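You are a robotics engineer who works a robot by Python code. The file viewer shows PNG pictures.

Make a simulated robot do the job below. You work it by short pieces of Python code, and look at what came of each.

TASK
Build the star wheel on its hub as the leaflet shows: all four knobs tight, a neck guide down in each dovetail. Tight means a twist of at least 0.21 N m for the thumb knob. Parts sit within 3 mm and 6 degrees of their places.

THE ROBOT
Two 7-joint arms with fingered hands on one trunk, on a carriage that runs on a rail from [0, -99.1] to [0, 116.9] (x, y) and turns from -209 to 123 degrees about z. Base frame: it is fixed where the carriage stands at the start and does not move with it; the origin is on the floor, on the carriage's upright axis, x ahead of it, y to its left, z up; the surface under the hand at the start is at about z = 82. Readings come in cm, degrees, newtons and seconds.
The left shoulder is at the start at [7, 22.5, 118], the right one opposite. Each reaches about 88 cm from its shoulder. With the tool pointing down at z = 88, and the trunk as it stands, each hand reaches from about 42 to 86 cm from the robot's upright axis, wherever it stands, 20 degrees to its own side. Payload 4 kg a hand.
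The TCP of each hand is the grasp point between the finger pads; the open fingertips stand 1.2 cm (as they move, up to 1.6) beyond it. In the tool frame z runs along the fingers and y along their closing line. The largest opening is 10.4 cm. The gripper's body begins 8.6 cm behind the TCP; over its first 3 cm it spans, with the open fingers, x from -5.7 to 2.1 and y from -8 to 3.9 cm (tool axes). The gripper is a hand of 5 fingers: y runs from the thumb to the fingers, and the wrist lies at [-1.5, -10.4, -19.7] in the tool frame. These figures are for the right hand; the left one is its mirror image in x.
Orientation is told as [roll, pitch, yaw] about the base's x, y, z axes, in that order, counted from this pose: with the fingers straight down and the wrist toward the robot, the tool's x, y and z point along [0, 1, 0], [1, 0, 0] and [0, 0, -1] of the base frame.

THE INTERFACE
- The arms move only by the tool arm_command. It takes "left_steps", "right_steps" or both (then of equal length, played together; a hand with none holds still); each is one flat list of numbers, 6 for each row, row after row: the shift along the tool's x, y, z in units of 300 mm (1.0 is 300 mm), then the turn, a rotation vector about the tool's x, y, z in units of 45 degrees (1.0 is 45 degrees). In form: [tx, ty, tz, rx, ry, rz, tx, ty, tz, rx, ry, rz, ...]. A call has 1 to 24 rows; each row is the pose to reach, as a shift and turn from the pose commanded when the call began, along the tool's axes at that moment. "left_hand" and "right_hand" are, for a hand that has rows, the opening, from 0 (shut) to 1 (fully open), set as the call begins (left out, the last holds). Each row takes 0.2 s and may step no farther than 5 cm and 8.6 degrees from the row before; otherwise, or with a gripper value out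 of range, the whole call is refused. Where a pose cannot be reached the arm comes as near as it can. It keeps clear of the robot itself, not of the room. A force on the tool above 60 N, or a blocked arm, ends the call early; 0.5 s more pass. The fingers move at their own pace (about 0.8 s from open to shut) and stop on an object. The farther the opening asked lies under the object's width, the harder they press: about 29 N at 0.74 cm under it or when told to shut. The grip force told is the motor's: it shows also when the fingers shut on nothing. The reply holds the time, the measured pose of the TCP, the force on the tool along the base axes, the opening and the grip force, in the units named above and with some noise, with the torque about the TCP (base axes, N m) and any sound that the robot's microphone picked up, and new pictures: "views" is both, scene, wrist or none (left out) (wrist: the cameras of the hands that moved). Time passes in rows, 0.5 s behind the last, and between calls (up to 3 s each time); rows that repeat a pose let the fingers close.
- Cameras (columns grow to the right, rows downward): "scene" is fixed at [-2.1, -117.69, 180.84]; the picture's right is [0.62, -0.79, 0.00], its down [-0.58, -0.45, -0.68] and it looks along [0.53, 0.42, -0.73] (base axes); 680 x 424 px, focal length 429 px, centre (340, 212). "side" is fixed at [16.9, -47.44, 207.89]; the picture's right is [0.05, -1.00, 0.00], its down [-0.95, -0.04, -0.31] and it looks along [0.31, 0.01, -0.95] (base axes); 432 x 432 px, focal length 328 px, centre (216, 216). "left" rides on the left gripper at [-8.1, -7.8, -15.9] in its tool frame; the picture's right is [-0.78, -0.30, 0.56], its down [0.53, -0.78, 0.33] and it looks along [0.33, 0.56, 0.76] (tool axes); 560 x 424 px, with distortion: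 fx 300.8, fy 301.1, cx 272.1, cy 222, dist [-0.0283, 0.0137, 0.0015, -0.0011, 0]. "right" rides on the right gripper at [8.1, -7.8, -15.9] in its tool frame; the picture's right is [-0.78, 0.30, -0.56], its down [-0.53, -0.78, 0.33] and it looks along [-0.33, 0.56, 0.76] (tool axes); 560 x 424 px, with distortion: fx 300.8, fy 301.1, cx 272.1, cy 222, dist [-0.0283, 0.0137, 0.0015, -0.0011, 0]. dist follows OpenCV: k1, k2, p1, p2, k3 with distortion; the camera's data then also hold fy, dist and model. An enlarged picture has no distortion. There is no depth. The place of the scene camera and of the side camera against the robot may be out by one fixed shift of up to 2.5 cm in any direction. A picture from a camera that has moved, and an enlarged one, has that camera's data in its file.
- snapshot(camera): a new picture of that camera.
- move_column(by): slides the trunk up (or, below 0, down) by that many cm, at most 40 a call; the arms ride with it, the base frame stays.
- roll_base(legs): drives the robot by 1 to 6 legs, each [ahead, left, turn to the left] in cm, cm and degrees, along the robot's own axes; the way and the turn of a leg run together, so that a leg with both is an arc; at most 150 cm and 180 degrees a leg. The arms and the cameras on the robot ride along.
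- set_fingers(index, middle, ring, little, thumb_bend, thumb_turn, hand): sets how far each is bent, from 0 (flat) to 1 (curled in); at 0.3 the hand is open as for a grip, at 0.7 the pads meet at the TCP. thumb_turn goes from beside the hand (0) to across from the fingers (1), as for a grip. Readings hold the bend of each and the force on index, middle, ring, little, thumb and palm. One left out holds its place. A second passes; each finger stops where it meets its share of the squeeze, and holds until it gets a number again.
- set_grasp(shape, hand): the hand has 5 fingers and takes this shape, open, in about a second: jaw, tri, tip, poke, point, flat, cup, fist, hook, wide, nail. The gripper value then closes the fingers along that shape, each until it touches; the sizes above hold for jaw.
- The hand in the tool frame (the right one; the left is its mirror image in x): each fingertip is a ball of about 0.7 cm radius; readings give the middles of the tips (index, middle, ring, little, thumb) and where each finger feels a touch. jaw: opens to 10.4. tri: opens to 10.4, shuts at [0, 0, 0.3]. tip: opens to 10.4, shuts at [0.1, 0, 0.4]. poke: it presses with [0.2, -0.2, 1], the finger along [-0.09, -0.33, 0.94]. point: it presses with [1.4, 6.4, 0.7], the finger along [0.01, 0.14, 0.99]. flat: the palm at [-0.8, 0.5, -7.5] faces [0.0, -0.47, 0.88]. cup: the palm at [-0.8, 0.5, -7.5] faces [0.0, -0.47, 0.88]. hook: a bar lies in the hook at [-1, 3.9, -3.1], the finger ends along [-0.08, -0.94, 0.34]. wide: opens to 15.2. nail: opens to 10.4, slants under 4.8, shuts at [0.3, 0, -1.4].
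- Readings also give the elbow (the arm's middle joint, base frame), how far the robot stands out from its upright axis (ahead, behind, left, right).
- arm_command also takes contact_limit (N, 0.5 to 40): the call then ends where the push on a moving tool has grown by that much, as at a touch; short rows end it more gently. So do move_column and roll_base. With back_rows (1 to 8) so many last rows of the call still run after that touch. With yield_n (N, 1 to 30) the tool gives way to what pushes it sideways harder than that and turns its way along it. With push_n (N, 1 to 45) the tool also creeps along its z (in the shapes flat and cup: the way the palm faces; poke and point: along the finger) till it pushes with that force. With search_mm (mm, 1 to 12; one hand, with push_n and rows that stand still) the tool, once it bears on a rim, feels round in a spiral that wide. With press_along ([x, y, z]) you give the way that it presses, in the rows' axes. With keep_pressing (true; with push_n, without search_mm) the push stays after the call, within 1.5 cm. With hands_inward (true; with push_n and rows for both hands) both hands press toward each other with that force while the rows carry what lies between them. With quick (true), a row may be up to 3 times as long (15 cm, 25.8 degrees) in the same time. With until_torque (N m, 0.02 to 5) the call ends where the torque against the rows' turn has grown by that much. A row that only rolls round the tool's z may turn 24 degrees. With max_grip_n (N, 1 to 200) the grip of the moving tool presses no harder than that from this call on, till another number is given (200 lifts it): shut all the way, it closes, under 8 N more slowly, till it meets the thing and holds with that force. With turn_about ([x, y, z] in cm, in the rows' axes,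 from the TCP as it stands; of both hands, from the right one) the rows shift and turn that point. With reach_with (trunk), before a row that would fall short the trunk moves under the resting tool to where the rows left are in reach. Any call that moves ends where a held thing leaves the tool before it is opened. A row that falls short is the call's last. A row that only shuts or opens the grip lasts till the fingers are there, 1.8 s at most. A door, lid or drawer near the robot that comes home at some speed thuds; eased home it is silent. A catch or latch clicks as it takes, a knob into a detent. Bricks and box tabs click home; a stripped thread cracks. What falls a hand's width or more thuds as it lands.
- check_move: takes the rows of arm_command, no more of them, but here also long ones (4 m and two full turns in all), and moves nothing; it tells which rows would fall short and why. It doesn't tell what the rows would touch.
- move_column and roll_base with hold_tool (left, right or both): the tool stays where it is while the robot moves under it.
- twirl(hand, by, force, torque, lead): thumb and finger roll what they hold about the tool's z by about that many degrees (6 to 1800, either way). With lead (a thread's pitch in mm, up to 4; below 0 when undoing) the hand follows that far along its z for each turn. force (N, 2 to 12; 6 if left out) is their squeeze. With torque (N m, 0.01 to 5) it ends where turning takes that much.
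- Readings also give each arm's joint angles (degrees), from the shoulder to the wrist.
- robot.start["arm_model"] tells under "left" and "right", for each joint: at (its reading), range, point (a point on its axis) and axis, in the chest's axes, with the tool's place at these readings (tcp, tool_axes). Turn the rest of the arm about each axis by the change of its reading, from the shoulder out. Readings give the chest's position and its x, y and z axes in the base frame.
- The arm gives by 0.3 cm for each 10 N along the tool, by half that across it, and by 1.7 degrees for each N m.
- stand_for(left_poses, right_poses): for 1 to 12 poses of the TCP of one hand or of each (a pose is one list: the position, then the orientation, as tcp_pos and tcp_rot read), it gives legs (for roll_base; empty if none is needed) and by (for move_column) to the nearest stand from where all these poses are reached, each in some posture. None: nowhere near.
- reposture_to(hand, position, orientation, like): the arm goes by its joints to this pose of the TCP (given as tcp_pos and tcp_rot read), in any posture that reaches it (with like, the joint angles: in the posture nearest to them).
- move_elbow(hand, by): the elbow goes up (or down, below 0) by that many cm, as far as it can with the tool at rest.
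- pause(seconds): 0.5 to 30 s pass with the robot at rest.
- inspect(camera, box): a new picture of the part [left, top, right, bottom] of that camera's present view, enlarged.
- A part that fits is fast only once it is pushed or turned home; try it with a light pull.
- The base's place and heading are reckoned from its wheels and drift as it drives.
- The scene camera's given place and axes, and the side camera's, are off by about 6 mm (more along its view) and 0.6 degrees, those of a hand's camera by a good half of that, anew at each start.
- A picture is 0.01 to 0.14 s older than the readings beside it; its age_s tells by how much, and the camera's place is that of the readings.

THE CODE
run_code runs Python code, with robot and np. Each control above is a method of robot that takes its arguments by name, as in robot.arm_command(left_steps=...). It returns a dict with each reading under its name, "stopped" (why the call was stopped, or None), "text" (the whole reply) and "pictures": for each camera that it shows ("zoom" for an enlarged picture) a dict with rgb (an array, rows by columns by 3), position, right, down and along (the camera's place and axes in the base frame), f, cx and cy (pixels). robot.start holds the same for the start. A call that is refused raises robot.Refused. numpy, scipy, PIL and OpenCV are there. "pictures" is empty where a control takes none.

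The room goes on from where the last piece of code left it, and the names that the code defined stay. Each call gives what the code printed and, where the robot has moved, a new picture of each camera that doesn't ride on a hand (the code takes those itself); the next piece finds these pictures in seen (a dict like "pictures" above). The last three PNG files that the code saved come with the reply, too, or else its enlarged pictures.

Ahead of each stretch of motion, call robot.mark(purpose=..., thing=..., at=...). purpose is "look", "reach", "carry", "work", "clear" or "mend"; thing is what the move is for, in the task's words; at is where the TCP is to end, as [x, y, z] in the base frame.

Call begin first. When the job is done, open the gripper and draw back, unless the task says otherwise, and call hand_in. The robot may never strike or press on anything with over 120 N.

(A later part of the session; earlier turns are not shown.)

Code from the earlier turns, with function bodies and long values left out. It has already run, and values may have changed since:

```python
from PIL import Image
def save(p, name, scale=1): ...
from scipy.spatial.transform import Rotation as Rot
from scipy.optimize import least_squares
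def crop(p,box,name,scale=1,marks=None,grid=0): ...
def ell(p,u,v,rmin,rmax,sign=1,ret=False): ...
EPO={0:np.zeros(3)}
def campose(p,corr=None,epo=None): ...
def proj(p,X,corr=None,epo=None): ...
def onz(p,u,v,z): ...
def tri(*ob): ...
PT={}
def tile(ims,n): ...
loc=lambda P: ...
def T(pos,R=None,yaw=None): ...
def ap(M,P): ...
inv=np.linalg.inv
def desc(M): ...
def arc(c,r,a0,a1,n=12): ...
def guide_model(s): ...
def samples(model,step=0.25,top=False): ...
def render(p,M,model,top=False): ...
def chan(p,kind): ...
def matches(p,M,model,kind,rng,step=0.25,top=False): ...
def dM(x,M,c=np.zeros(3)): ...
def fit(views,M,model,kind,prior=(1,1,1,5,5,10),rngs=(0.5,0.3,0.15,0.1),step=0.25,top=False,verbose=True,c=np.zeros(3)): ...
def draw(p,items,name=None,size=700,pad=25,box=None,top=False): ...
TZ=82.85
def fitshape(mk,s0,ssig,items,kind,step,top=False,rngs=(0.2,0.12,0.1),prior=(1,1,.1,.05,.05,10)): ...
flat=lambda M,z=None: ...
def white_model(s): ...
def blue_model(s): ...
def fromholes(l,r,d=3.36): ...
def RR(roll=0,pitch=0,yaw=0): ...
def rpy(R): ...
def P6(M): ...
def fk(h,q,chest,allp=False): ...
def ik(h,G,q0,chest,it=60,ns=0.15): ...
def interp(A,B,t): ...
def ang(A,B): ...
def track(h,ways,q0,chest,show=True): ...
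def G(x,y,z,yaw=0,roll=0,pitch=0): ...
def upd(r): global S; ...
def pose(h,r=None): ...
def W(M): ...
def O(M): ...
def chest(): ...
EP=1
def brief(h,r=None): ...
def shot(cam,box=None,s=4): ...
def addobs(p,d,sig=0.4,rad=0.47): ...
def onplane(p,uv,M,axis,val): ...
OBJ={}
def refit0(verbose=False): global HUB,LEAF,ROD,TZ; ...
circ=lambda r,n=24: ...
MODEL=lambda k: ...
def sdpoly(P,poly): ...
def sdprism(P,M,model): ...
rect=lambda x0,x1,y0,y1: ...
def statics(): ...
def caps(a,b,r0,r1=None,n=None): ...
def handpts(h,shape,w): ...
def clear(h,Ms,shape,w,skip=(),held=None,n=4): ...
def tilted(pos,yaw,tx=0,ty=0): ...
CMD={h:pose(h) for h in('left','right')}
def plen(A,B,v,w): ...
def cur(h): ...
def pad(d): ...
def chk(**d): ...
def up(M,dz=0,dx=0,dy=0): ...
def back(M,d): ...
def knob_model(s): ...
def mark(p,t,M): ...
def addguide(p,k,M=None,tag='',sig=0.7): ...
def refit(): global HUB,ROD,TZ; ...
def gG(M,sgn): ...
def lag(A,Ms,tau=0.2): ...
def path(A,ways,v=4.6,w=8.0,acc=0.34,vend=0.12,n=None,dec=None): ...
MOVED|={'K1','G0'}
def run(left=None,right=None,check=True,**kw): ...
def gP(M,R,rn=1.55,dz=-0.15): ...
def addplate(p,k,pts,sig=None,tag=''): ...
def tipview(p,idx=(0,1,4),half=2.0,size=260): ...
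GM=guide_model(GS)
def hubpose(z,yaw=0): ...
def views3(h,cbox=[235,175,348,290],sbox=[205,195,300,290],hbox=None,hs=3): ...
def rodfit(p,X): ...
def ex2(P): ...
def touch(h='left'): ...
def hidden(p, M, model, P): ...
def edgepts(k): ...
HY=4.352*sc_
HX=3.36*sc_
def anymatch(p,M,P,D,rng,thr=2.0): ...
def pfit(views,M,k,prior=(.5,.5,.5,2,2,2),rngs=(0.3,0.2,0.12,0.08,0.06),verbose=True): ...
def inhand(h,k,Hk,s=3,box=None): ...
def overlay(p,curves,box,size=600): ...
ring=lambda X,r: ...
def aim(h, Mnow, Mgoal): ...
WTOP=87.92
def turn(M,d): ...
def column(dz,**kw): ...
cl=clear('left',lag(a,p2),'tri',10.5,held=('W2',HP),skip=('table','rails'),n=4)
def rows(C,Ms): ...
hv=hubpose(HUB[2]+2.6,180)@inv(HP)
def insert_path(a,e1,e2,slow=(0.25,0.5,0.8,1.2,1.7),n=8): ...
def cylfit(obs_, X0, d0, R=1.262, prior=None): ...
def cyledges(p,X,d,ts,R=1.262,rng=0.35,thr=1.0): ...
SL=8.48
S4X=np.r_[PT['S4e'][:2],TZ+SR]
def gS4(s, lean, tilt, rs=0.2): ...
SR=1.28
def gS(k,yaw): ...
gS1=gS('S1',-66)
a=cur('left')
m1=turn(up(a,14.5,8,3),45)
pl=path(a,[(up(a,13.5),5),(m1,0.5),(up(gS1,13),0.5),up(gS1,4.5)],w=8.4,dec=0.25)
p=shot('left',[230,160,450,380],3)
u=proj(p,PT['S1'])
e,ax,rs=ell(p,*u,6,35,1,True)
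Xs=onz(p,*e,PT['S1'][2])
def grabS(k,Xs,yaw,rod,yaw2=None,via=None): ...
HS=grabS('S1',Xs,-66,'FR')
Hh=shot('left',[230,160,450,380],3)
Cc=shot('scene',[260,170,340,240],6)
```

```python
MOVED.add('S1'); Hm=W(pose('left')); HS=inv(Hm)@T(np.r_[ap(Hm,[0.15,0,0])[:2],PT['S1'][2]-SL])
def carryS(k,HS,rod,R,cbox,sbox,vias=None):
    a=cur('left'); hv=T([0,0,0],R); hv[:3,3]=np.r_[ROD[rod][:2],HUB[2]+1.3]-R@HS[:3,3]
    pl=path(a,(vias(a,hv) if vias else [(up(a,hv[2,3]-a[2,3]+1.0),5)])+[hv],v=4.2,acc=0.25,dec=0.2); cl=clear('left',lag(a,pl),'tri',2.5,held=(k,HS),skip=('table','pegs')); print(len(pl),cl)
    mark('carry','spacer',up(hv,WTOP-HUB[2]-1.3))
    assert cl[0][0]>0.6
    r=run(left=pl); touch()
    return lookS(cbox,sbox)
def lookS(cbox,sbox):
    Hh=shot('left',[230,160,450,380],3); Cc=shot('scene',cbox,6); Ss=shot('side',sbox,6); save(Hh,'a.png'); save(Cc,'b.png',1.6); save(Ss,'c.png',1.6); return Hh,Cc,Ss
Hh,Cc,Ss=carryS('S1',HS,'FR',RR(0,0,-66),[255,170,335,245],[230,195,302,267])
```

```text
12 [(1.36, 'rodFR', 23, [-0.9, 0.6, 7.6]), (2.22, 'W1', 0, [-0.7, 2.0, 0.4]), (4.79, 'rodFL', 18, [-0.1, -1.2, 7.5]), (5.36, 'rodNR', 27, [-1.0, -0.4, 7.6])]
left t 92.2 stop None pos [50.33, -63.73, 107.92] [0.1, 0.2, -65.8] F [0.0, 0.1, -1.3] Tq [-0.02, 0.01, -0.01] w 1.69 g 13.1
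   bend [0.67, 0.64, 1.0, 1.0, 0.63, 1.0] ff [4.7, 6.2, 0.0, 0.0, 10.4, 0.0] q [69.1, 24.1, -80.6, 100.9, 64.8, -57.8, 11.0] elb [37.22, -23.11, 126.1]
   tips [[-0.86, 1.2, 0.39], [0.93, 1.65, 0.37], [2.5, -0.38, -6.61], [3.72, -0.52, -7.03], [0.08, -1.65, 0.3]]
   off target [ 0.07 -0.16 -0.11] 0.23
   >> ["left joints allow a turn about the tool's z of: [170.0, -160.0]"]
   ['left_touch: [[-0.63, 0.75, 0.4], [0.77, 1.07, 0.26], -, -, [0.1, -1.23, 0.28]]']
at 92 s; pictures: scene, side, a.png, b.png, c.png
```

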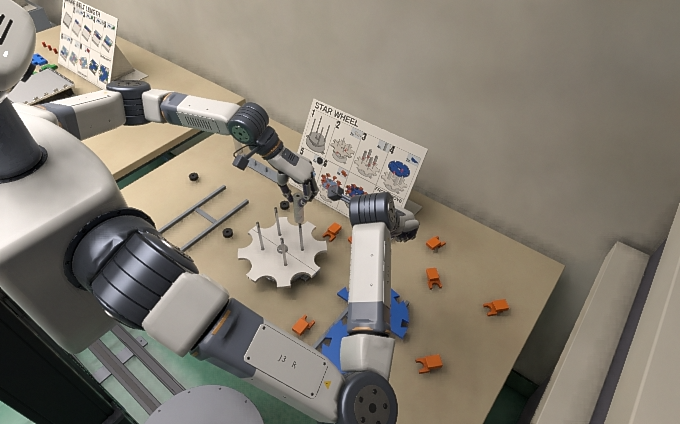

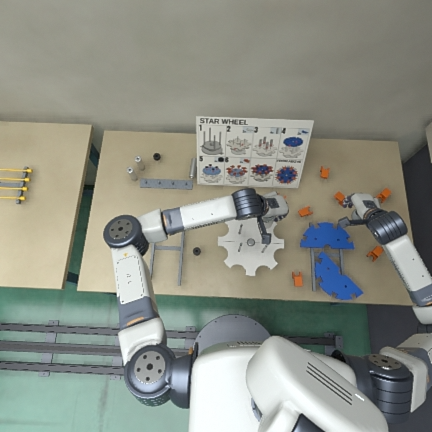

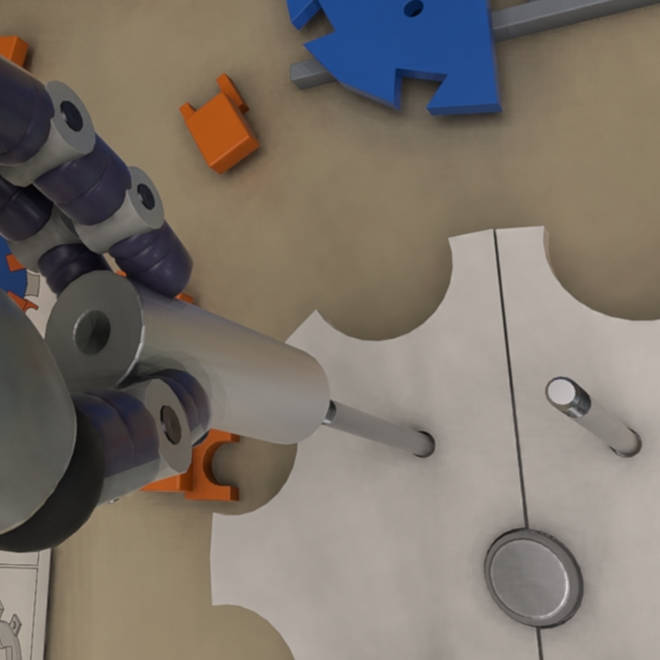

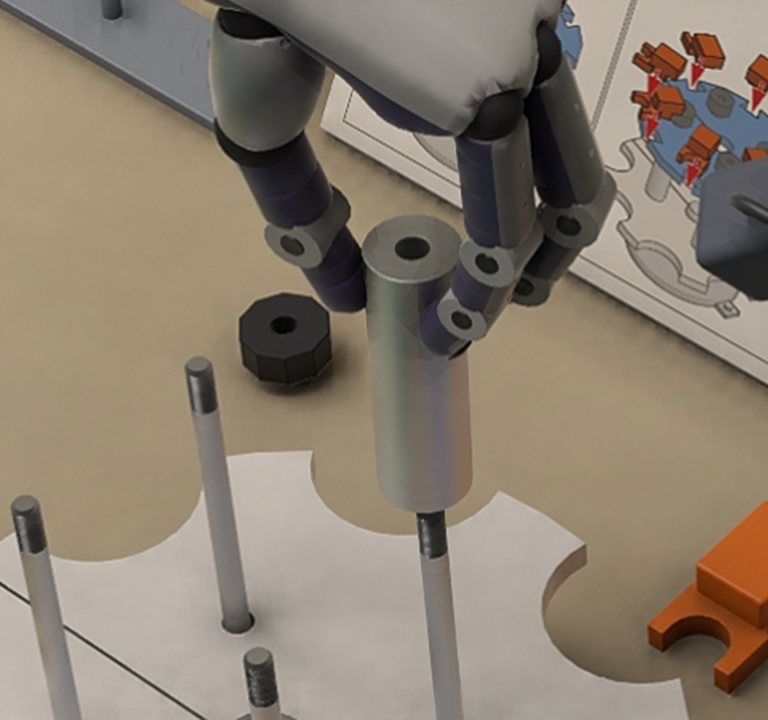

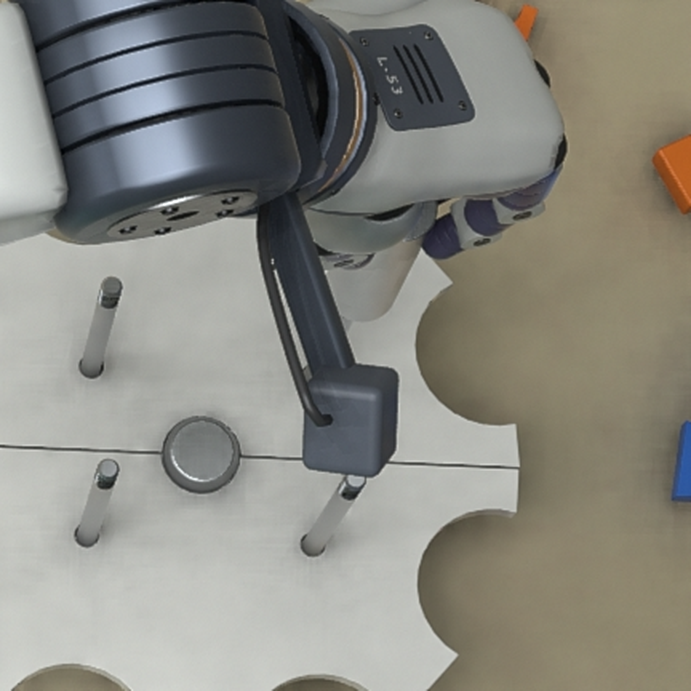

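```python
def ringPD(c,r,n=36):
    a=np.linspace(0,2*np.pi,n,endpoint=False); return np.asarray(c,float)+r*np.c_[np.cos(a),np.sin(a),0*a],np.c_[-np.sin(a),np.cos(a),0*a]
def relocate(p,keys,rods=(),rngs=(0.4,0.25,0.15,0.08),verbose=True):
    Ps=[];Ds=[]
    for k in keys:
        P,D=edgepts(k); v=~hidden(p,OBJ[k],MODEL(k),P); v&=~((P[:,0]<0.1)&(P[:,2]<-0.1)); Ps.append(ap(OBJ[k],P[v])); Ds.append(D[v]@OBJ[k][:3,:3].T)
    for k in rods:
        for _ in range(2): P,D=ringPD(ROD[k],0.29,20); Ps.append(P); Ds.append(D)
    P=np.vstack(Ps); D=np.vstack(Ds); p['dp']=np.zeros(6); sg=np.r_[[np.radians(0.15)]*3,[0.2]*3]; x=np.zeros(6)
    for rg in rngs:
        ppc=p['f']/np.linalg.norm(campose(p)[1]-P.mean(0)); i,q,n=anymatch(p,np.eye(4),P,D,max(2,rg*ppc))
        def res(x): p['dp']=x; return np.r_[((proj(p,P[i])-q)*n).sum(1)/max(0.5,0.02*ppc),x/sg*3]
        s=least_squares(res,x,loss='cauchy',f_scale=1+rg*8,x_scale=sg); x=s.x; p['dp']=x
    if verbose: print('  reloc',np.degrees(x[:3]).round(2),x[3:].round(2),len(i),round(float(np.median(np.abs(s.fun[:-6])))*max(0.5,0.02*ppc)/ppc*10,2))
def cylPD(p,M,R,z0,z1,rh=0.44):
    t=ap(inv(M),campose(p)[1]); Ps=[];Ds=[]; L=np.hypot(t[0],t[1]); v=np.r_[t[:2]/L,0]; n=np.array([-v[1],v[0],0])
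    for z,top in((z1,t[2]>z1),(z0,t[2]<z0)):
        P,D=ringPD([0,0,z],R,48); m=np.ones(48,bool) if top else (P@v>R*R/L); Ps.append(P[m]); Ds.append(D[m])
        if top: P,D=ringPD([0,0,z],rh,24); Ps.append(P); Ds.append(D)
    if L>R*1.5:
        for z in np.arange(z0+0.3,z1-0.2,0.25):
            for sg in(1,-1): Ps.append([R*(sg*n*np.sqrt(1-(R/L)**2)+v*R/L)+[0,0,z]]); Ds.append([[0,0,1.]])
    return np.vstack(Ps),np.vstack(Ds)
def sfit(views,M,prior=(.4,.4,.4,3,3,.01),rngs=(0.35,0.25,0.15,0.1,0.07),R=None):
    M0=M.copy(); x=np.zeros(6); sg=np.r_[prior[:3],np.radians(prior[3:])]; c=np.array([0,0,SL/2])
    for rg in rngs:
        ms=[]
        for p in views:
            ppc=p['f']/np.linalg.norm(campose(p)[1]-M[:3,3]); P,D=cylPD(p,M,R or SR,0,SL); i,q,n=anymatch(p,M,P,D,max(2,rg*ppc),1.2); ms.append((p,ppc,P[i],q,n))
        def res(x):
            N=dM(x,M0,c); return np.concatenate([((proj(p,ap(N,P))-q)*n).sum(1)/max(0.5,0.02*ppc) for p,ppc,P,q,n in ms if len(P)]+[x/sg])
        x=least_squares(res,x,loss='cauchy',f_scale=1+rg*6,x_scale=sg).x; M=dM(x,M0,c)
    print('  spacer bottom',M[:3,3].round(2),'top',ap(M,[0,0,SL]).round(2),'tilt',np.degrees(M[:2,2]).round(1),[(p['cam'][:2],len(P),round(float(np.median(np.abs(((proj(p,ap(M,P))-q)*n).sum(1)))/ppc*10),2)) for p,ppc,P,q,n in ms if len(P)])
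    return M
def sdraw(views,M,name='a.png',size=520):
    ims=[]
    for p in views:
        P,_=cylPD(p,M,SR,0,SL); u=proj(p,ap(M,P)); U=np.vstack([u]); c=(U.max(0)+U.min(0))/2; hw=(U.max(0)-U.min(0)).max()*0.62
        ims.append(crop(p,[c[0]-hw,c[1]-hw,c[0]+hw,c[1]+hw],None,size/(2*hw),marks=u)[:size,:size])
    Image.fromarray(tile(ims,len(ims))).save(name)
relocate(Hh,['W1','W2'],['NR'])
M0=W(pose('left'))@HS
sfit([Hh],M0); sfit([Cc,Ss],M0); Ms=sfit([Hh,Cc],M0); print(ROD['FR']); sdraw([Hh,Cc,Ss],Ms)
```

```text
reloc [ 0.32 -0.07  0.12] [-0.08 -0.08 -0.07] 469 0.15
  spacer bottom [ 50.24 -63.37 100.5 ] top [ 50.51 -63.42 108.98] tilt [ 1.8 -0.3] [('le', 141, 0.08)]
  spacer bottom [ 50.28 -63.42 100.49] top [ 50.59 -63.42 108.97] tilt [ 2.1 -0. ] [('sc', 153, 0.09), ('si', 95, 0.21)]
  spacer bottom [ 50.28 -63.4  100.47] top [ 50.57 -63.43 108.95] tilt [ 2.  -0.2] [('le', 143, 0.25), ('sc', 151, 0.18)]
[ 50.386 -63.368  99.157]
at 92 s; pictures: a.png
```

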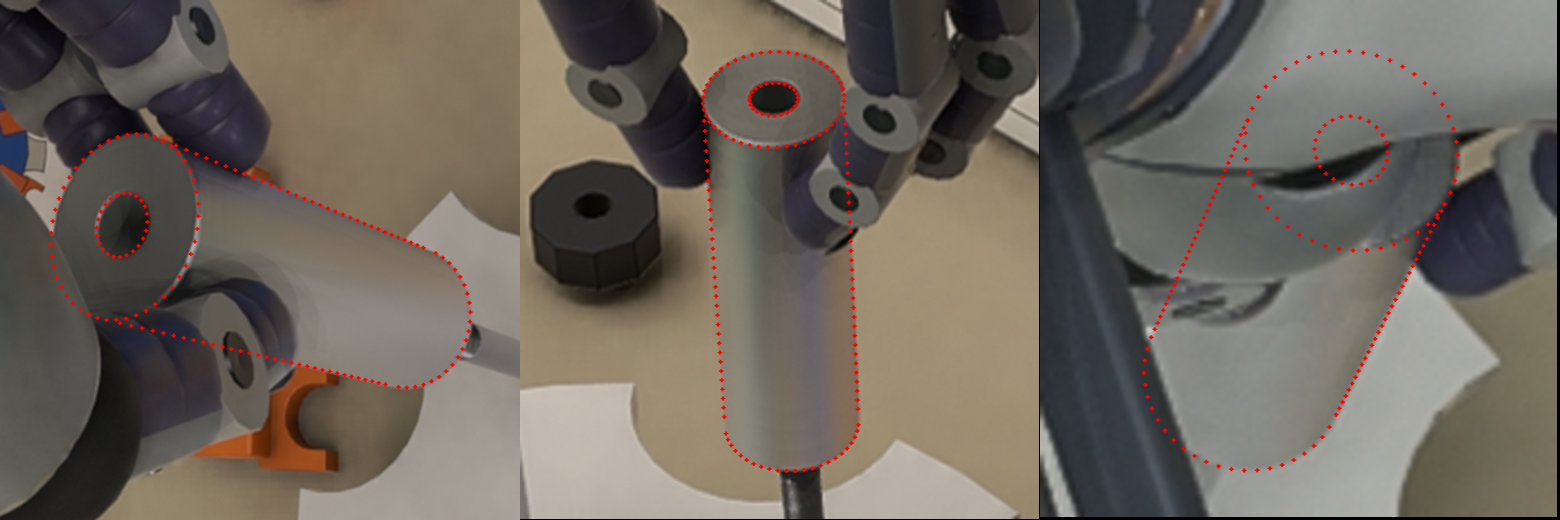

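```python
def upright(M,pos):
    z=M[:3,2]; v=np.cross(z,[0,0,1]); n=np.linalg.norm(v); Rr=Rot.from_rotvec(v/n*np.arctan2(n,z[2])).as_matrix() if n>1e-9 else np.eye(3)
    return T(pos,Rr@M[:3,:3])
def insertS(k,Ms,rod,zend=None,lim=10):
    a=cur('left'); xy=ROD[rod][:2]
    e1=aim('left',Ms,upright(Ms,[*xy,HUB[2]+0.5])); e2=aim('left',Ms,upright(Ms,[*xy,zend or WTOP+0.1])); Hk=inv(W(pose('left')))@Ms
    mark('carry','spacer',e2)
    r=run(left=insert_path(a,e1,e2,n=9),contact_limit=lim); touch()
    print('  bottom now',(W(pose('left'))@Hk)[:3,3]); return r,e2,Hk
r,e2,HS=insertS('S1',Ms,'FR')
Cc=shot('scene',[255,185,335,280],6); save(Cc,'b.png',1.6)
```

```text
left t 98.0 stop None pos [50.21, -63.73, 95.54] [1.9, -0.5, -65.8] F [-0.1, 0.9, 0.1] Tq [0.0, -0.02, 0.03] w 1.69 g 13.1
   bend [0.67, 0.64, 1.0, 1.0, 0.63, 1.0] ff [4.6, 6.5, 0.1, 0.1, 10.9, 0.1] q [59.1, 22.4, -87.5, 92.3, 53.6, -45.0, 8.9] elb [35.08, -24.37, 120.28]
   tips [[-0.85, 1.28, 0.32], [0.93, 1.65, 0.37], [2.5, -0.38, -6.61], [3.72, -0.52, -7.03], [0.08, -1.65, 0.3]]
   off target [ 0.03 -0.05  0.08] 0.29
   >> ["left joints allow a turn about the tool's z of: [140.0, -120.0]"]
   ['left_touch: [[-0.56, 0.81, 0.36], [0.82, 1.01, 0.27], -, -, [0.14, -1.2, 0.28]]']
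  bottom now [ 50.409 -63.384  88.099]
at 98 s; pictures: scene, side, b.png
```

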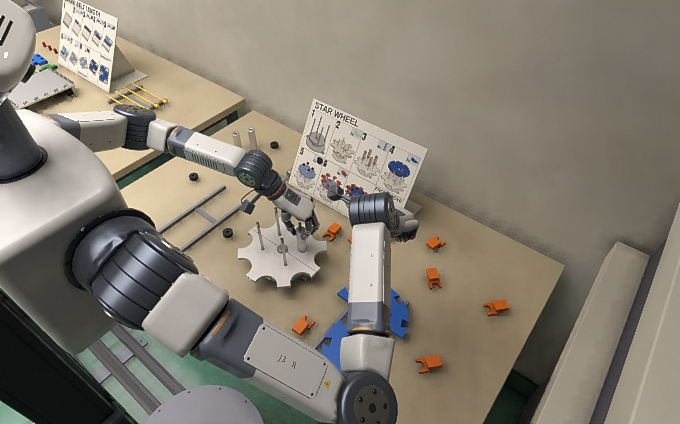

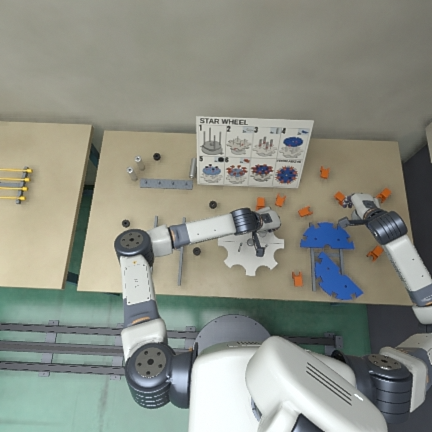

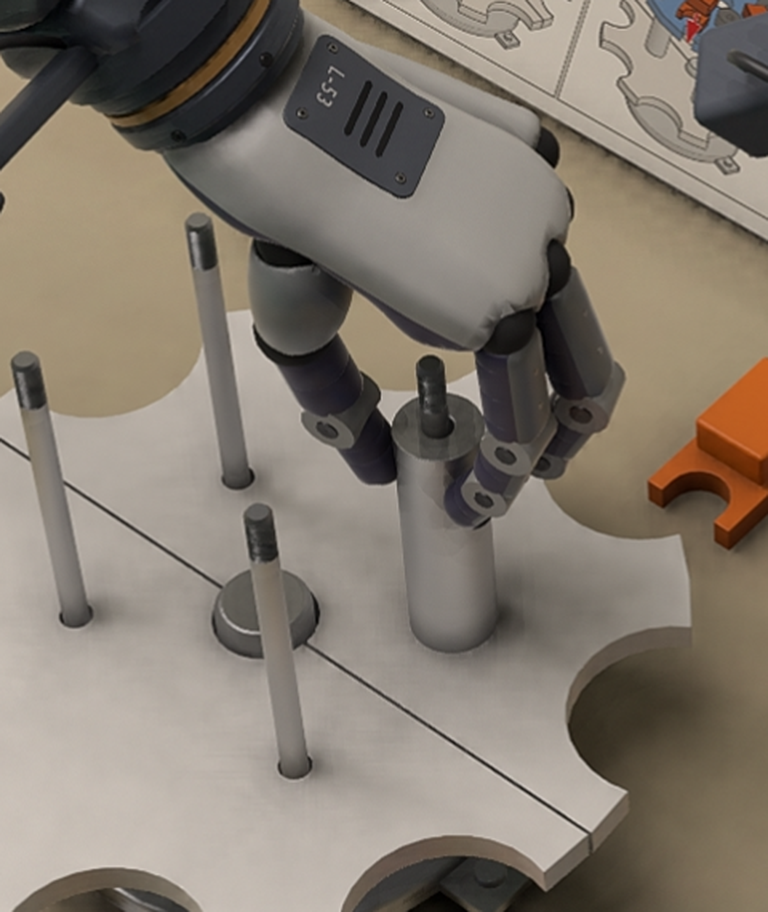

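```python
OBJ['S1']=T([*ROD['FR'][:2],WTOP])
g4=gS4(6.0,14,0); HS4=inv(g4)@OBJ['S4']
def horiz(rod,az,zb):
    # spacer upside down (its far end below); tool z toward azimuth az
    z=np.array([np.cos(np.radians(az)),np.sin(np.radians(az)),0]); x=np.array([0,0,-1.]); R=np.c_[x,np.cross(z,x),z]
    return T(np.r_[ROD[rod][:2],zb]-R@ap(HS4,[0,0,SL]),R)
for by,hd,bz in((-32,-55,120),(-35,-60,118)):
    ch=T([0,by,bz],yaw=hd); print(by,hd,bz,ap(ch,[7,22.5,0]))
    q=[30,50,-60,110,60,-60,0]; q,_,_=ik('left',G(60,-40,104,-80),q,ch)
    track('left',[up(g4,7,0,6),g4,up(g4,12,-8,8),horiz('FL',-115,100.5),horiz('FL',-115,91.7),G(62,-30,105,-60),G(73.9,-10.5,89.4,-40),G(43.6,-54.5,108,-90),G(43.6,-54.5,95.5,-90),G(79,-13,89.4,-40),G(43.6,-63.3,108,-70),G(43.6,-63.3,95.5,-70)],q,ch)
print(clear('left',horiz('FL',-115,91.7),'tri',2.5,skip=('S4',),n=6))
```

```text
-32 -55 120 [ 22.446 -24.829 120.   ]
[ 81.   -28.88  90.93  -0.   -14.   -94.48] [ 20.  75. -15.  40. 128. -81. -92.] err 0.0 elbow [ 52. -10. 112.]
[ 81.   -34.88  83.93  -0.   -14.   -94.48] [ 29.  60.  -6.  33. 106. -81. -93.] err 0.0 elbow [ 52. -16. 106.]
[ 73.   -26.88  95.93  -0.   -14.   -94.48] [-21.  62.  48.  74. 107. -88. -71.] err 0.0 elbow [ 45.  -4. 106.]
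[ 50.63 -54.09 102.98 -90.     0.   -25.  ] [-17.  19.  28. 126.  83. -42.  42.] err 0.0 elbow [ 28. -12.  89.]
[ 50.63 -54.09  94.18 -90.     0.   -25.  ] [-18.  12.  26. 115.  95. -43.  18.] err 0.0 elbow [ 24. -13.  88.]
[ 62. -30. 105.   0.   0. -60.] [-32.  57.  68. 121.  81. -92.  -5.] err 0.0 elbow [ 42.  -1. 105.]
[ 73.9 -10.5  89.4   0.    0.  -40. ] [-28.  43.  70.  87.  65. -81. -34.] err 0.0 elbow [37. -2. 99.]
[ 43.6 -54.5 108.    0.    0.  -90. ] [-21. 115.  28. 132.  97. -43.  22.] err 0.0 elbow [ 51. -13. 133.]
[ 43.6 -54.5  95.5   0.    0.  -90. ] [-39. 120.  19. 133.  60. -26.  47.] err 0.0 elbow [ 53. -18. 133.]
[ 79.  -13.   89.4   0.    0.  -40. ] [-14. 116. -64.  76.  49.  31.  74.] err 0.0 elbow [ 51. -10. 132.]
[ 43.6 -63.3 108.    0.    0.  -70. ] [-39. 133.  43. 123.  81. -46.  61.] err 0.0 elbow [ 51. -24. 138.]
[ 43.6 -63.3  95.5   0.    0.  -70. ] [-51. 140.  31. 125.  49. -36.  90.] err 0.0 elbow [ 52. -31. 136.]
-35 -60 118 [ 22.986 -29.812 118.   ]
[ 81.   -28.88  90.93  -0.   -14.   -94.48] [ 117.   94. -140.   42.  159.  -78. -102.] err 0.3 elbow [ 52. -13. 116.]
[ 81.   -34.88  83.93  -0.   -14.   -94.48] [ 107.   91. -142.   54.  164.  -59. -104.] err 2.9 elbow [ 53. -14. 117.]
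[ 73.   -26.88  95.93  -0.   -14.   -94.48] [ 117.  116. -108.   72.  127.  -81.  -80.] err 0.1 elbow [ 45.  -4. 112.]
[ 50.63 -54.09 102.98 -90.     0.   -25.  ] [ 128.  134. -144.  131.  145.   -9.    0.] err 0.0 elbow [ 36.  -3. 103.]
[ 50.63 -54.09  94.18 -90.     0.   -25.  ] [ 140.  147. -147.  121.  126.  -24.    4.] err 4.9 elbow [31. -6. 96.]
[ 62. -30. 105.   0.   0. -60.] [ 95. 131. -79. 119. 102. -68. -12.] err 0.0 elbow [ 36.   2. 116.]
[ 73.9 -10.5  89.4   0.    0.  -40. ] [ 101.  132. -105.   82.  105.  -51.  -38.] err 0.0 elbow [ 35.   2. 113.]
[ 43.6 -54.5 108.    0.    0.  -90. ] [ 72.  90. -50. 137.  95. -70.  20.] err 0.0 elbow [ 53. -14. 119.]
[ 43.6 -54.5  95.5   0.    0.  -90. ] [ 58.  93. -65. 140.  72. -49.  23.] err 0.0 elbow [ 53. -13. 119.]
[ 79.  -13.   89.4   0.    0.  -40. ] [  99.  122. -107.   73.  110.  -49.  -39.] err 0.0 elbow [ 41.  -1. 115.]
[ 43.6 -63.3 108.    0.    0.  -70. ] [ 88.  69. -67. 131.  74. -84.  51.] err 0.0 elbow [ 57. -27. 118.]
[ 43.6 -63.3  95.5   0.    0.  -70. ] [ 71.  71. -75. 134.  53. -70.  57.] err 0.0 elbow [ 56. -25. 114.]
[(0.82, 'W1', 0, [4.5, 1.8, -6.2]), (0.83, 'rodFL', 0, [0.0, -2.0, 0.2]), (2.93, 'rails', 0, [1.5, -10.4, -19.7]), (3.55, 'hub', 0, [4.0, -0.2, -3.9]), (4.11, 'rodNL', 0, [0.0, -2.0, 0.2]), (4.27, 'table', 0, [1.5, -10.4, -19.7])]
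at 98 s; pictures: none, as the robot has not moved
```

```python
a=cur('left'); w1=G(57,-30,103,-45)
pl=[a]+path(a,[(up(a,9),4),w1],dec=0.3); print(len(pl),clear('left',lag(a,pl),'tri',3.8,skip=('table',)))
mark('reach','second spacer',gS('S2',-30))
r=run(left=pl,lw=0.39)
def drive(legs,**kw):
    global EP
    r=upd(robot.roll_base(legs=legs,**kw)); EPO[EP+1]=EPO[EP].copy(); EP+=1
    for h in CMD: CMD[h]=pose(h); brief(h)
    print(r['stopped'],r['robot x, y, heading'],r['chest position'],[l for l in r['text'].split('\n') if not l.startswith(('left_','right_','time','trunk travel','robot x','stands out','chest '))]); return r
r=drive([[0,27,-50]],hold_tool='left')
Hh=shot('left',[200,0,560,424],3); save(Hh,'a.png')
```

```text
13 [(0.48, 'S1', 0, [0.0, -2.6, 0.2]), (0.83, 'rodFR', 0, [2.5, 0.4, -3.2]), (3.45, 'rodFL', 11, [0.0, -2.6, 0.2]), (4.0, 'rodNR', 1, [-0.4, -3.2, -4.0])]
left t 101.9 stop None pos [57.0, -30.14, 102.96] [-0.1, -0.3, -44.8] F [0.7, 0.3, 1.2] Tq [0.0, -0.01, -0.02] w 4.16 g 0.1
   bend [0.54, 0.55, 0.95, 0.96, 0.54, 1.0] ff [0.0, 0.0, 0.0, 0.1, 0.0, 0.0] q [61.8, 62.0, -76.9, 94.9, 86.3, -43.0, -16.9] elb [23.31, -6.09, 129.1]
   tips [[-0.85, 2.71, 0.39], [0.78, 2.77, 0.34], [2.51, -0.68, -5.5], [3.62, -0.74, -6.21], [0.07, -2.91, 0.22]]
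   off target [ 0.05 -0.04 -0.04] 0.32
   >> ["left joints allow a turn about the tool's z of: [150.0, -180.0]"]
left t 109.5 stop None pos [56.93, -29.21, 103.0] [0.1, 0.0, -44.5] F [0.7, 0.2, 0.3] Tq [0.03, 0.0, 0.03] w 4.16 g 0.0
   bend [0.54, 0.55, 0.95, 0.96, 0.54, 1.0] ff [0.0, 0.0, 0.0, 0.0, 0.0, 0.0] q [55.3, 109.9, -95.8, 128.4, 30.6, -25.7, 63.5] elb [41.83, 2.56, 142.61]
   tips [[-0.85, 2.71, 0.39], [0.78, 2.77, 0.34], [2.51, -0.68, -5.5], [3.62, -0.74, -6.21], [0.07, -2.91, 0.22]]
right t 109.5 stop None pos [10.64, -94.2, 107.41] [0.0, -0.1, -49.3] F [0.0, 0.3, 0.0] Tq [0.0, -0.03, 0.04] w 4.18 g 0.1
   bend [0.54, 0.54, 0.95, 0.96, 0.53, 1.0] ff [0.0, 0.1, 0.0, 0.1, 0.0, 0.0] q [22.3, 51.8, -21.9, 115.5, 38.9, -77.5, 33.4] elb [-26.34, -77.94, 117.77]
   tips [[0.89, 2.75, 0.43], [-0.83, 2.76, 0.35], [-2.45, -0.74, -5.45], [-3.75, -0.86, -6.26], [-0.02, -2.83, 0.25]]
None [0.04, -33.41, -50.1] [-0.01, -33.46, 137.11] ['cut short: leg 1']
at 109 s; pictures: scene, side, a.png
```

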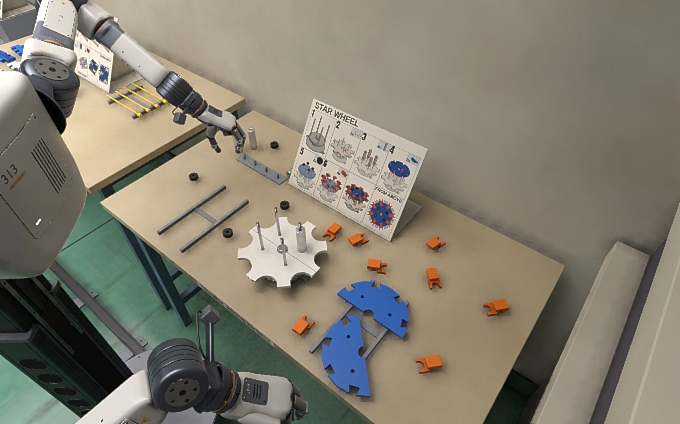

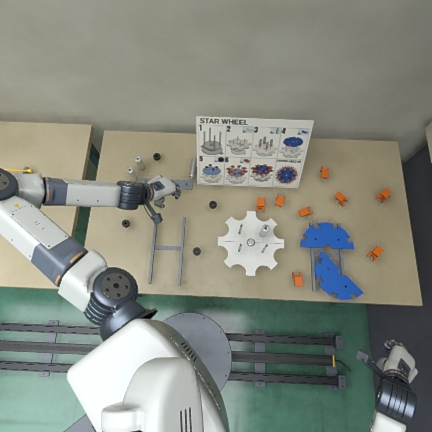

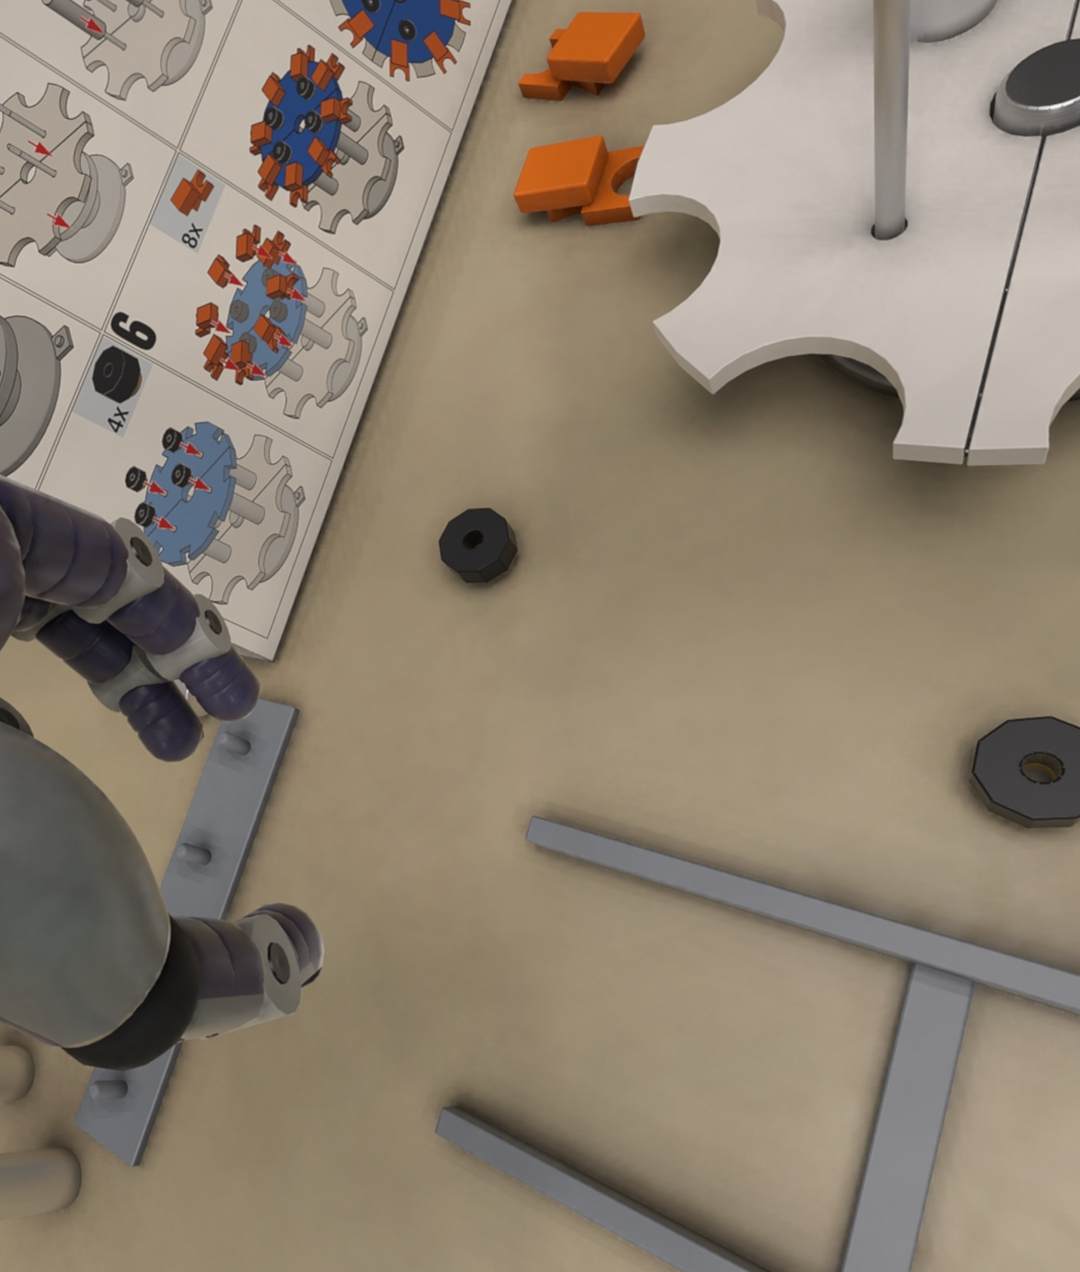

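```python
MS1=shot('side',[110,140,320,295],6); MC1=shot('scene',[180,115,400,345],6)
def knobpos(k,views,rad=0.43):
    X=ap(OBJ[k],[0,0,1.85]); o=[]
    for p in views:
        u=proj(p,X); r0=rad*p['f']/np.linalg.norm(X-campose(p)[1]); e=ell(p,*u,0.3*r0,1.9*r0); e,ax,rs=ell(p,*e,0.3*r0,1.5*r0,1,True); o.append((p,e))
    Y,er=tri(*o); print(k,Y,er,'was',X); return Y,o
KO={}
for k in('K1','K2','K3','K4'):
    Y,KO[k]=knobpos(k,[MS1,MC1]); PT[k+'n']=Y; OBJ[k][:2,3]=Y[:2]
for k in('G0','G7'): OBJ[k]=flat(fit([MS1,MC1],OBJ[k],GM,'orange',prior=(1,1,.1,.02,.02,10),step=3))
for k in('W1','W2'): OBJ[k]=flat(pfit([MS1,MC1],OBJ[k],k,prior=(.1,.1,.05,.05,.05,.5)))
def reepoch(p,pairs,keys=(),rods=()):
    e0=EPO[EP].copy(); p['dp']=np.zeros(6)
    def res(x):
        EPO[EP]=e0+x[:3]; p['dp']=x[3:]
        return np.r_[np.concatenate([(proj(p,X)-uv)/1.0 for X,uv in pairs]),x[:3]/[0.7,1.2,np.radians(0.8)],x[3:6]/np.radians(0.2),x[6:]/0.12]
    s=least_squares(res,np.zeros(9),loss='soft_l1',x_scale='jac'); res(s.x); print('epoch',EPO[EP][:2],np.degrees(EPO[EP][2]),'dp',np.degrees(p['dp'][:3]),p['dp'][3:],'res',s.fun[:2*len(pairs)].round(1))
pairs=[(PT['K2n'],ell(Hh,473,540,3,14)),(PT['K1n'],ell(Hh,1042,768,8,28)),(ap(OBJ['W1'],[0.05,12.47,0]),(967,450)),(ap(OBJ['W1'],[HX,HY,0]),(889,227)),(LEAF,(273,659))]
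reepoch(Hh,pairs)
```

```text
K1 [ 43.664 -38.583  84.002] [0.012 0.012] was [ 43.507 -38.67   83.964]
K2 [ 63.168 -43.958  84.013] [0.017 0.017] was [ 63.105 -43.983  83.964]
K3 [ 83.987 -19.009  83.974] [0.001 0.001] was [ 83.977 -19.018  83.964]
K4 [53.695 -9.686 83.964] [0.006 0.006] was [53.702 -9.682 83.964]
[ 64.99 -63.27  82.18   0.     0.   179.59] [('si', 88, 0.17), ('sc', 66, 0.12)]
[ 33.79 -77.3   82.17   0.     0.     2.59] [('si', 81, 0.16), ('sc', 65, 0.11)]
[ 47.02 -59.03  88.07  -0.05   0.04   0.  ] [('si', 587, 0.12), ('sc', 486, 0.09)] holes [[50.41, -54.64, 88.06], [50.41, -63.42, 88.07]]
[  47.    -59.     88.05    0.09   -0.08 -179.99] [('si', 589, 0.12), ('sc', 598, 0.09)] holes [[43.61, -63.39, 88.07], [43.6, -54.61, 88.05]]
epoch [-0.145 -0.146] 0.08620872852396935 dp [0.267 0.041 0.032] [-0.007 -0.004 -0.058] res [ 1.3 -0.6  0.4 -0.1 -2.7 -0.6  0.9  1.1 -1.1  0.6]
at 109 s; pictures: 472_zoom.png, 473_zoom.png, 474_zoom.png
```

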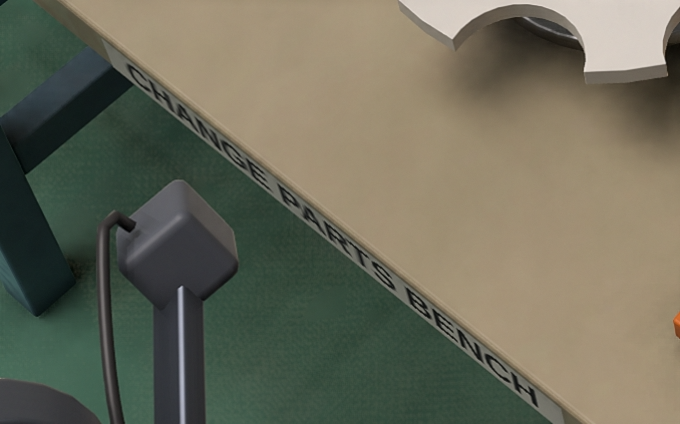

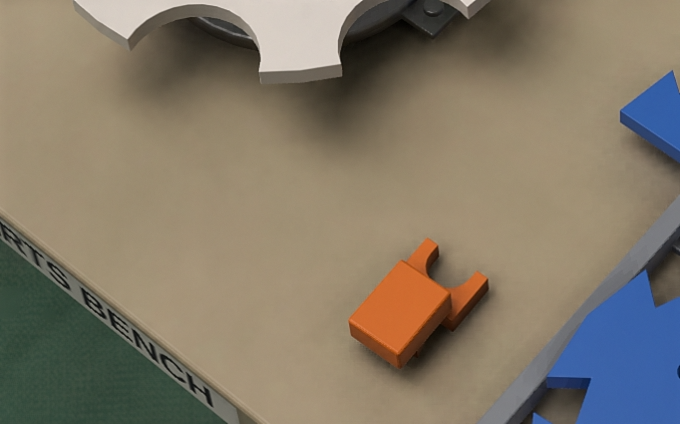

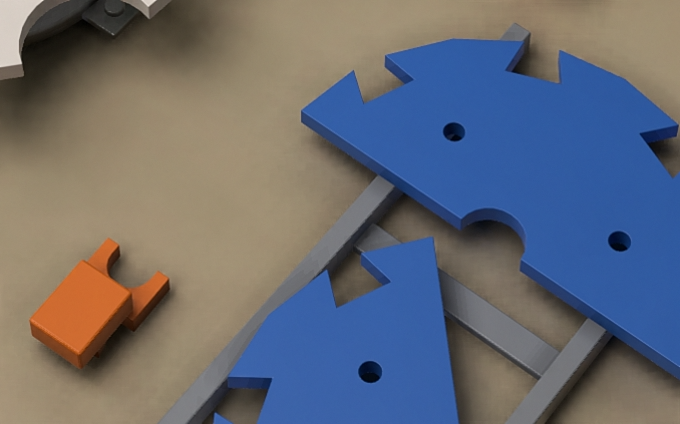

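```python
WTOP=88.06; OBJ['S1'][2,3]=WTOP
for yaw in(0,15,30,-60,-75): print(yaw,clear('left',gS('S2',yaw),'tri',4.1,skip=('S2',),n=2))
g=gS('S2',20); a=cur('left')
pl=path(a,[(up(g,11,-2,-2),0.5),up(g,4.5)],dec=0.25); print(len(pl),clear('left',lag(a,pl),'tri',4.1))
r=chk(left=pl+[g,up(g,10),G(60,-35,108,0),G(43.6,-63.3,108,0),G(43.6,-63.3,95.5,0)])
```

```text
0 [(0.74, 'S3', 0, [-0.7, 2.8, -1.5]), (6.26, 'table', 0, [-0.7, 2.8, 0.4])]
15 [(1.23, 'S3', 0, [-0.7, 2.8, -1.5]), (6.05, 'pegs', 0, [0.0, -2.8, 0.2])]
30 [(1.9, 'S3', 0, [-0.7, 2.8, -1.5]), (5.61, 'pegs', 0, [0.0, -2.8, 0.2])]
-60 [(0.69, 'S3', 0, [1.0, 2.8, -1.5]), (5.4, 'pegs', 0, [-0.7, 2.8, 0.4])]
-75 [(1.08, 'S3', 0, [2.6, 3.4, -3.1]), (5.04, 'pegs', 0, [-0.7, 2.8, 0.4])]
12 [(2.84, 'S2', 27, [-0.7, 2.8, 0.4]), (3.24, 'S3', 27, [-0.7, 2.8, 0.4]), (9.71, 'pegs', 27, [0.0, -2.8, 0.2]), (10.9, 'table', 27, [-0.7, 2.8, 0.4])]
every row is in reach
left fingertips at the last pose, as now bent (base frame): [[46.3, -64.2, 95.1], [46.3, -62.5, 95.1], [42.9, -60.8, 101.0], [42.8, -59.7, 101.7], [40.7, -63.3, 95.2]]
at 109 s; pictures: scene, side
```

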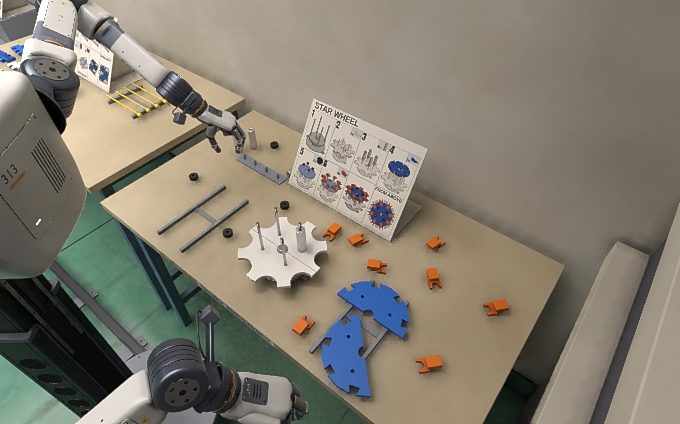

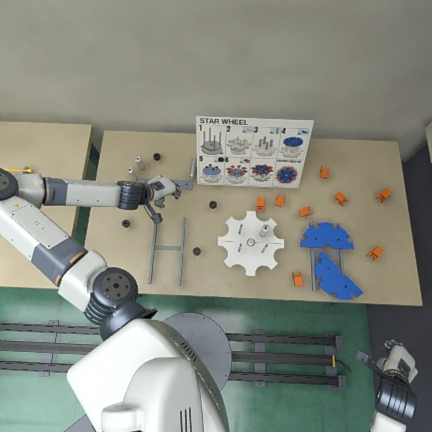

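```python
mark('reach','second spacer',g)
r=run(left=pl)
def seeS(k,box=[230,120,470,380]):
    p=shot('left',box,3); M=sfit([p],OBJ[k],prior=(.6,.6,.1,.05,.05,.01),rngs=(0.7,0.5,0.3,0.15,0.1)); sdraw([p],M); print('  map',OBJ[k][:3,3]); return ap(M,[0,0,SL]),p
Xs,p=seeS('S2')
```

```text
left t 112.3 stop None pos [74.17, -10.39, 93.79] [-0.2, 0.0, 19.8] F [0.4, 0.5, -0.7] Tq [-0.01, 0.0, 0.01] w 4.16 g 0.1
   bend [0.54, 0.55, 0.95, 0.96, 0.54, 1.0] ff [0.1, 0.1, 0.0, 0.0, 0.0, 0.0] q [61.0, 97.2, -110.8, 89.5, 34.8, -35.7, 108.6] elb [46.15, -0.79, 137.61]
   tips [[-0.85, 2.71, 0.39], [0.78, 2.77, 0.34], [2.51, -0.68, -5.5], [3.62, -0.74, -6.21], [0.07, -2.91, 0.22]]
   off target [ 0.02  0.02 -0.15] 0.23
   >> ["left joints allow a turn about the tool's z of: [120.0, -130.0]"]
  spacer bottom [ 73.86 -10.58  82.04] top [ 73.87 -10.55  90.52] tilt [0.1 0.2] [('le', 151, 0.08)]
  map [ 73.944 -10.467  82.062]
at 112 s; pictures: scene, side, a.png
```

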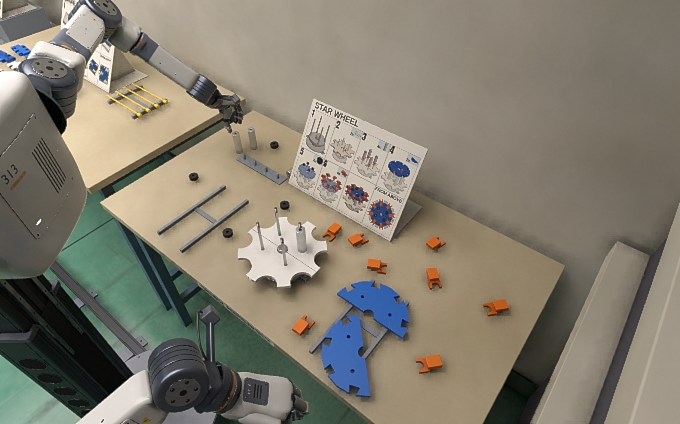

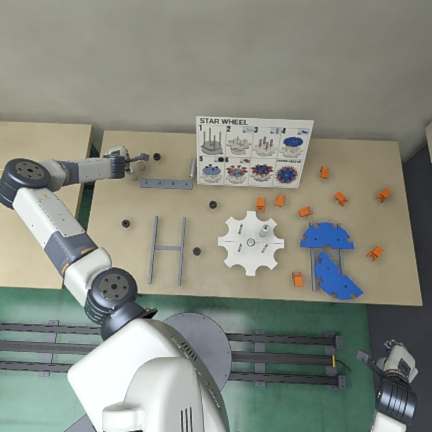

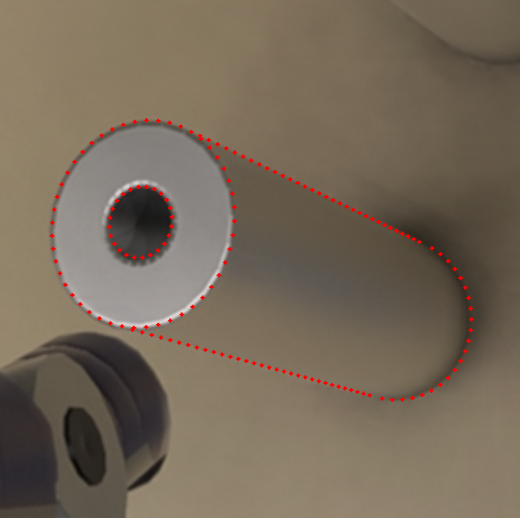

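```python
def grabS(k,Xs,yaw):
    g=T([Xs[0],Xs[1],Xs[2]-1.1],RR(0,0,yaw))
    r=run(left=path(cur('left'),[(up(g,2.5),0.5),g],v=1.5,dec=0.2),quiet=True)
    assert np.linalg.norm(r['left_contact_force'])<3 and not r['stopped']
    r=run(left=[cur('left')]*3,lw=0,max_grip_n=13,check=False); touch()
    assert 1.3<r['left_gripper_width']<2.6 and r['left_finger forces'][4]>3
    MOVED.add(k); Hm=W(pose('left')); return inv(Hm)@T(np.r_[ap(Hm,[0.1,0,0])[:2],Xs[2]-SL])
HS=grabS('S2',Xs,20)
Hh,Cc,Ss=carryS('S2',HS,'NR',RR(0,0,0),[240,180,320,262],[225,205,297,277],vias=lambda a,hv:[(up(a,7),0.5),(up(hv,1,10,22),0.5)])
relocate(Hh,['W1','W2'],['FR']); M0=W(pose('left'))@HS
sfit([Hh],M0); sfit([Cc],M0,prior=(.2,.2,.2,3,3,.01)); Ms=sfit([Hh,Cc],M0); print(ROD['NR']); sdraw([Hh,Cc,Ss],Ms)
```

```text
>> ["left joints allow a turn about the tool's z of: [30.0, -120.0]"]
left t 115.6 stop None pos [74.09, -10.5, 89.36] [-0.2, 0.0, 19.8] F [-0.6, -0.7, 0.6] Tq [0.01, 0.02, 0.01] w 1.98 g 8.6
   bend [0.64, 0.64, 0.97, 0.98, 0.61, 1.0] ff [4.1, 3.8, 0.0, 0.0, 7.8, 0.1] q [57.8, 90.6, -114.8, 83.9, 28.6, -32.3, 119.8] elb [48.36, -3.28, 135.72]
   tips [[-0.91, 1.42, 0.36], [0.95, 1.5, 0.21], [2.52, -0.73, -5.76], [3.62, -0.78, -6.46], [-0.02, -1.96, 0.28]]
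   off target [ 0.06  0.01 -0.04] 0.15
   >> ["left joints allow a turn about the tool's z of: [30.0, -120.0]"]
   ['left_touch: [[-0.77, 0.98, 0.4], [0.57, 1.05, 0.24], -, -, [-0.03, -1.17, 0.21]]']
20 [(1.29, 'rodNR', 39, [-1.1, -0.3, 7.3]), (1.68, 'S3', 0, [-0.7, 2.2, -1.5]), (1.92, 'rodFL', 31, [-0.7, 0.9, 7.3]), (2.6, 'rodNL', 33, [0.7, -1.1, 7.3])]
left t 120.1 stop None pos [43.86, -63.7, 107.81] [0.3, 0.0, 0.1] F [1.2, 0.5, -1.3] Tq [-0.01, -0.01, -0.01] w 1.83 g 12.9
   bend [0.64, 0.65, 1.0, 1.0, 0.62, 1.0] ff [6.1, 5.0, 0.0, 0.0, 10.7, 0.1] q [85.6, 30.1, -101.9, 111.3, 54.2, -103.8, 132.0] elb [52.69, -37.88, 134.57]
   tips [[-0.91, 1.42, 0.36], [0.95, 1.44, 0.19], [2.5, -0.42, -6.59], [3.71, -0.44, -7.05], [0.0, -1.86, 0.18]]
   off target [ 0.2  -0.31  0.02] 0.35
   >> ["left joints allow a turn about the tool's z of: [100.0, -50.0]"]
   ['left_touch: [[-0.75, 0.94, 0.31], [0.72, 0.94, 0.27], -, -, [0.02, -1.29, 0.14]]']
  reloc [ 0.09 -0.13 -0.2 ] [-0.11  0.07 -0.19] 748 0.09
  spacer bottom [ 43.69 -64.14 100.76] top [ 43.48 -63.6  109.22] tilt [-1.4  3.7] [('le', 108, 0.21)]
  spacer bottom [ 43.26 -63.74 101.07] top [ 43.32 -63.86 109.55] tilt [ 0.4 -0.8] [('sc', 151, 0.08)]
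  spacer bottom [ 43.5  -63.44 100.62] top [ 43.57 -63.54 109.1 ] tilt [ 0.5 -0.7] [('le', 143, 0.14), ('sc', 152, 0.17)]
[ 43.612 -63.349  99.22 ]
at 120 s; pictures: scene, side, b.png, c.png, a.png
```

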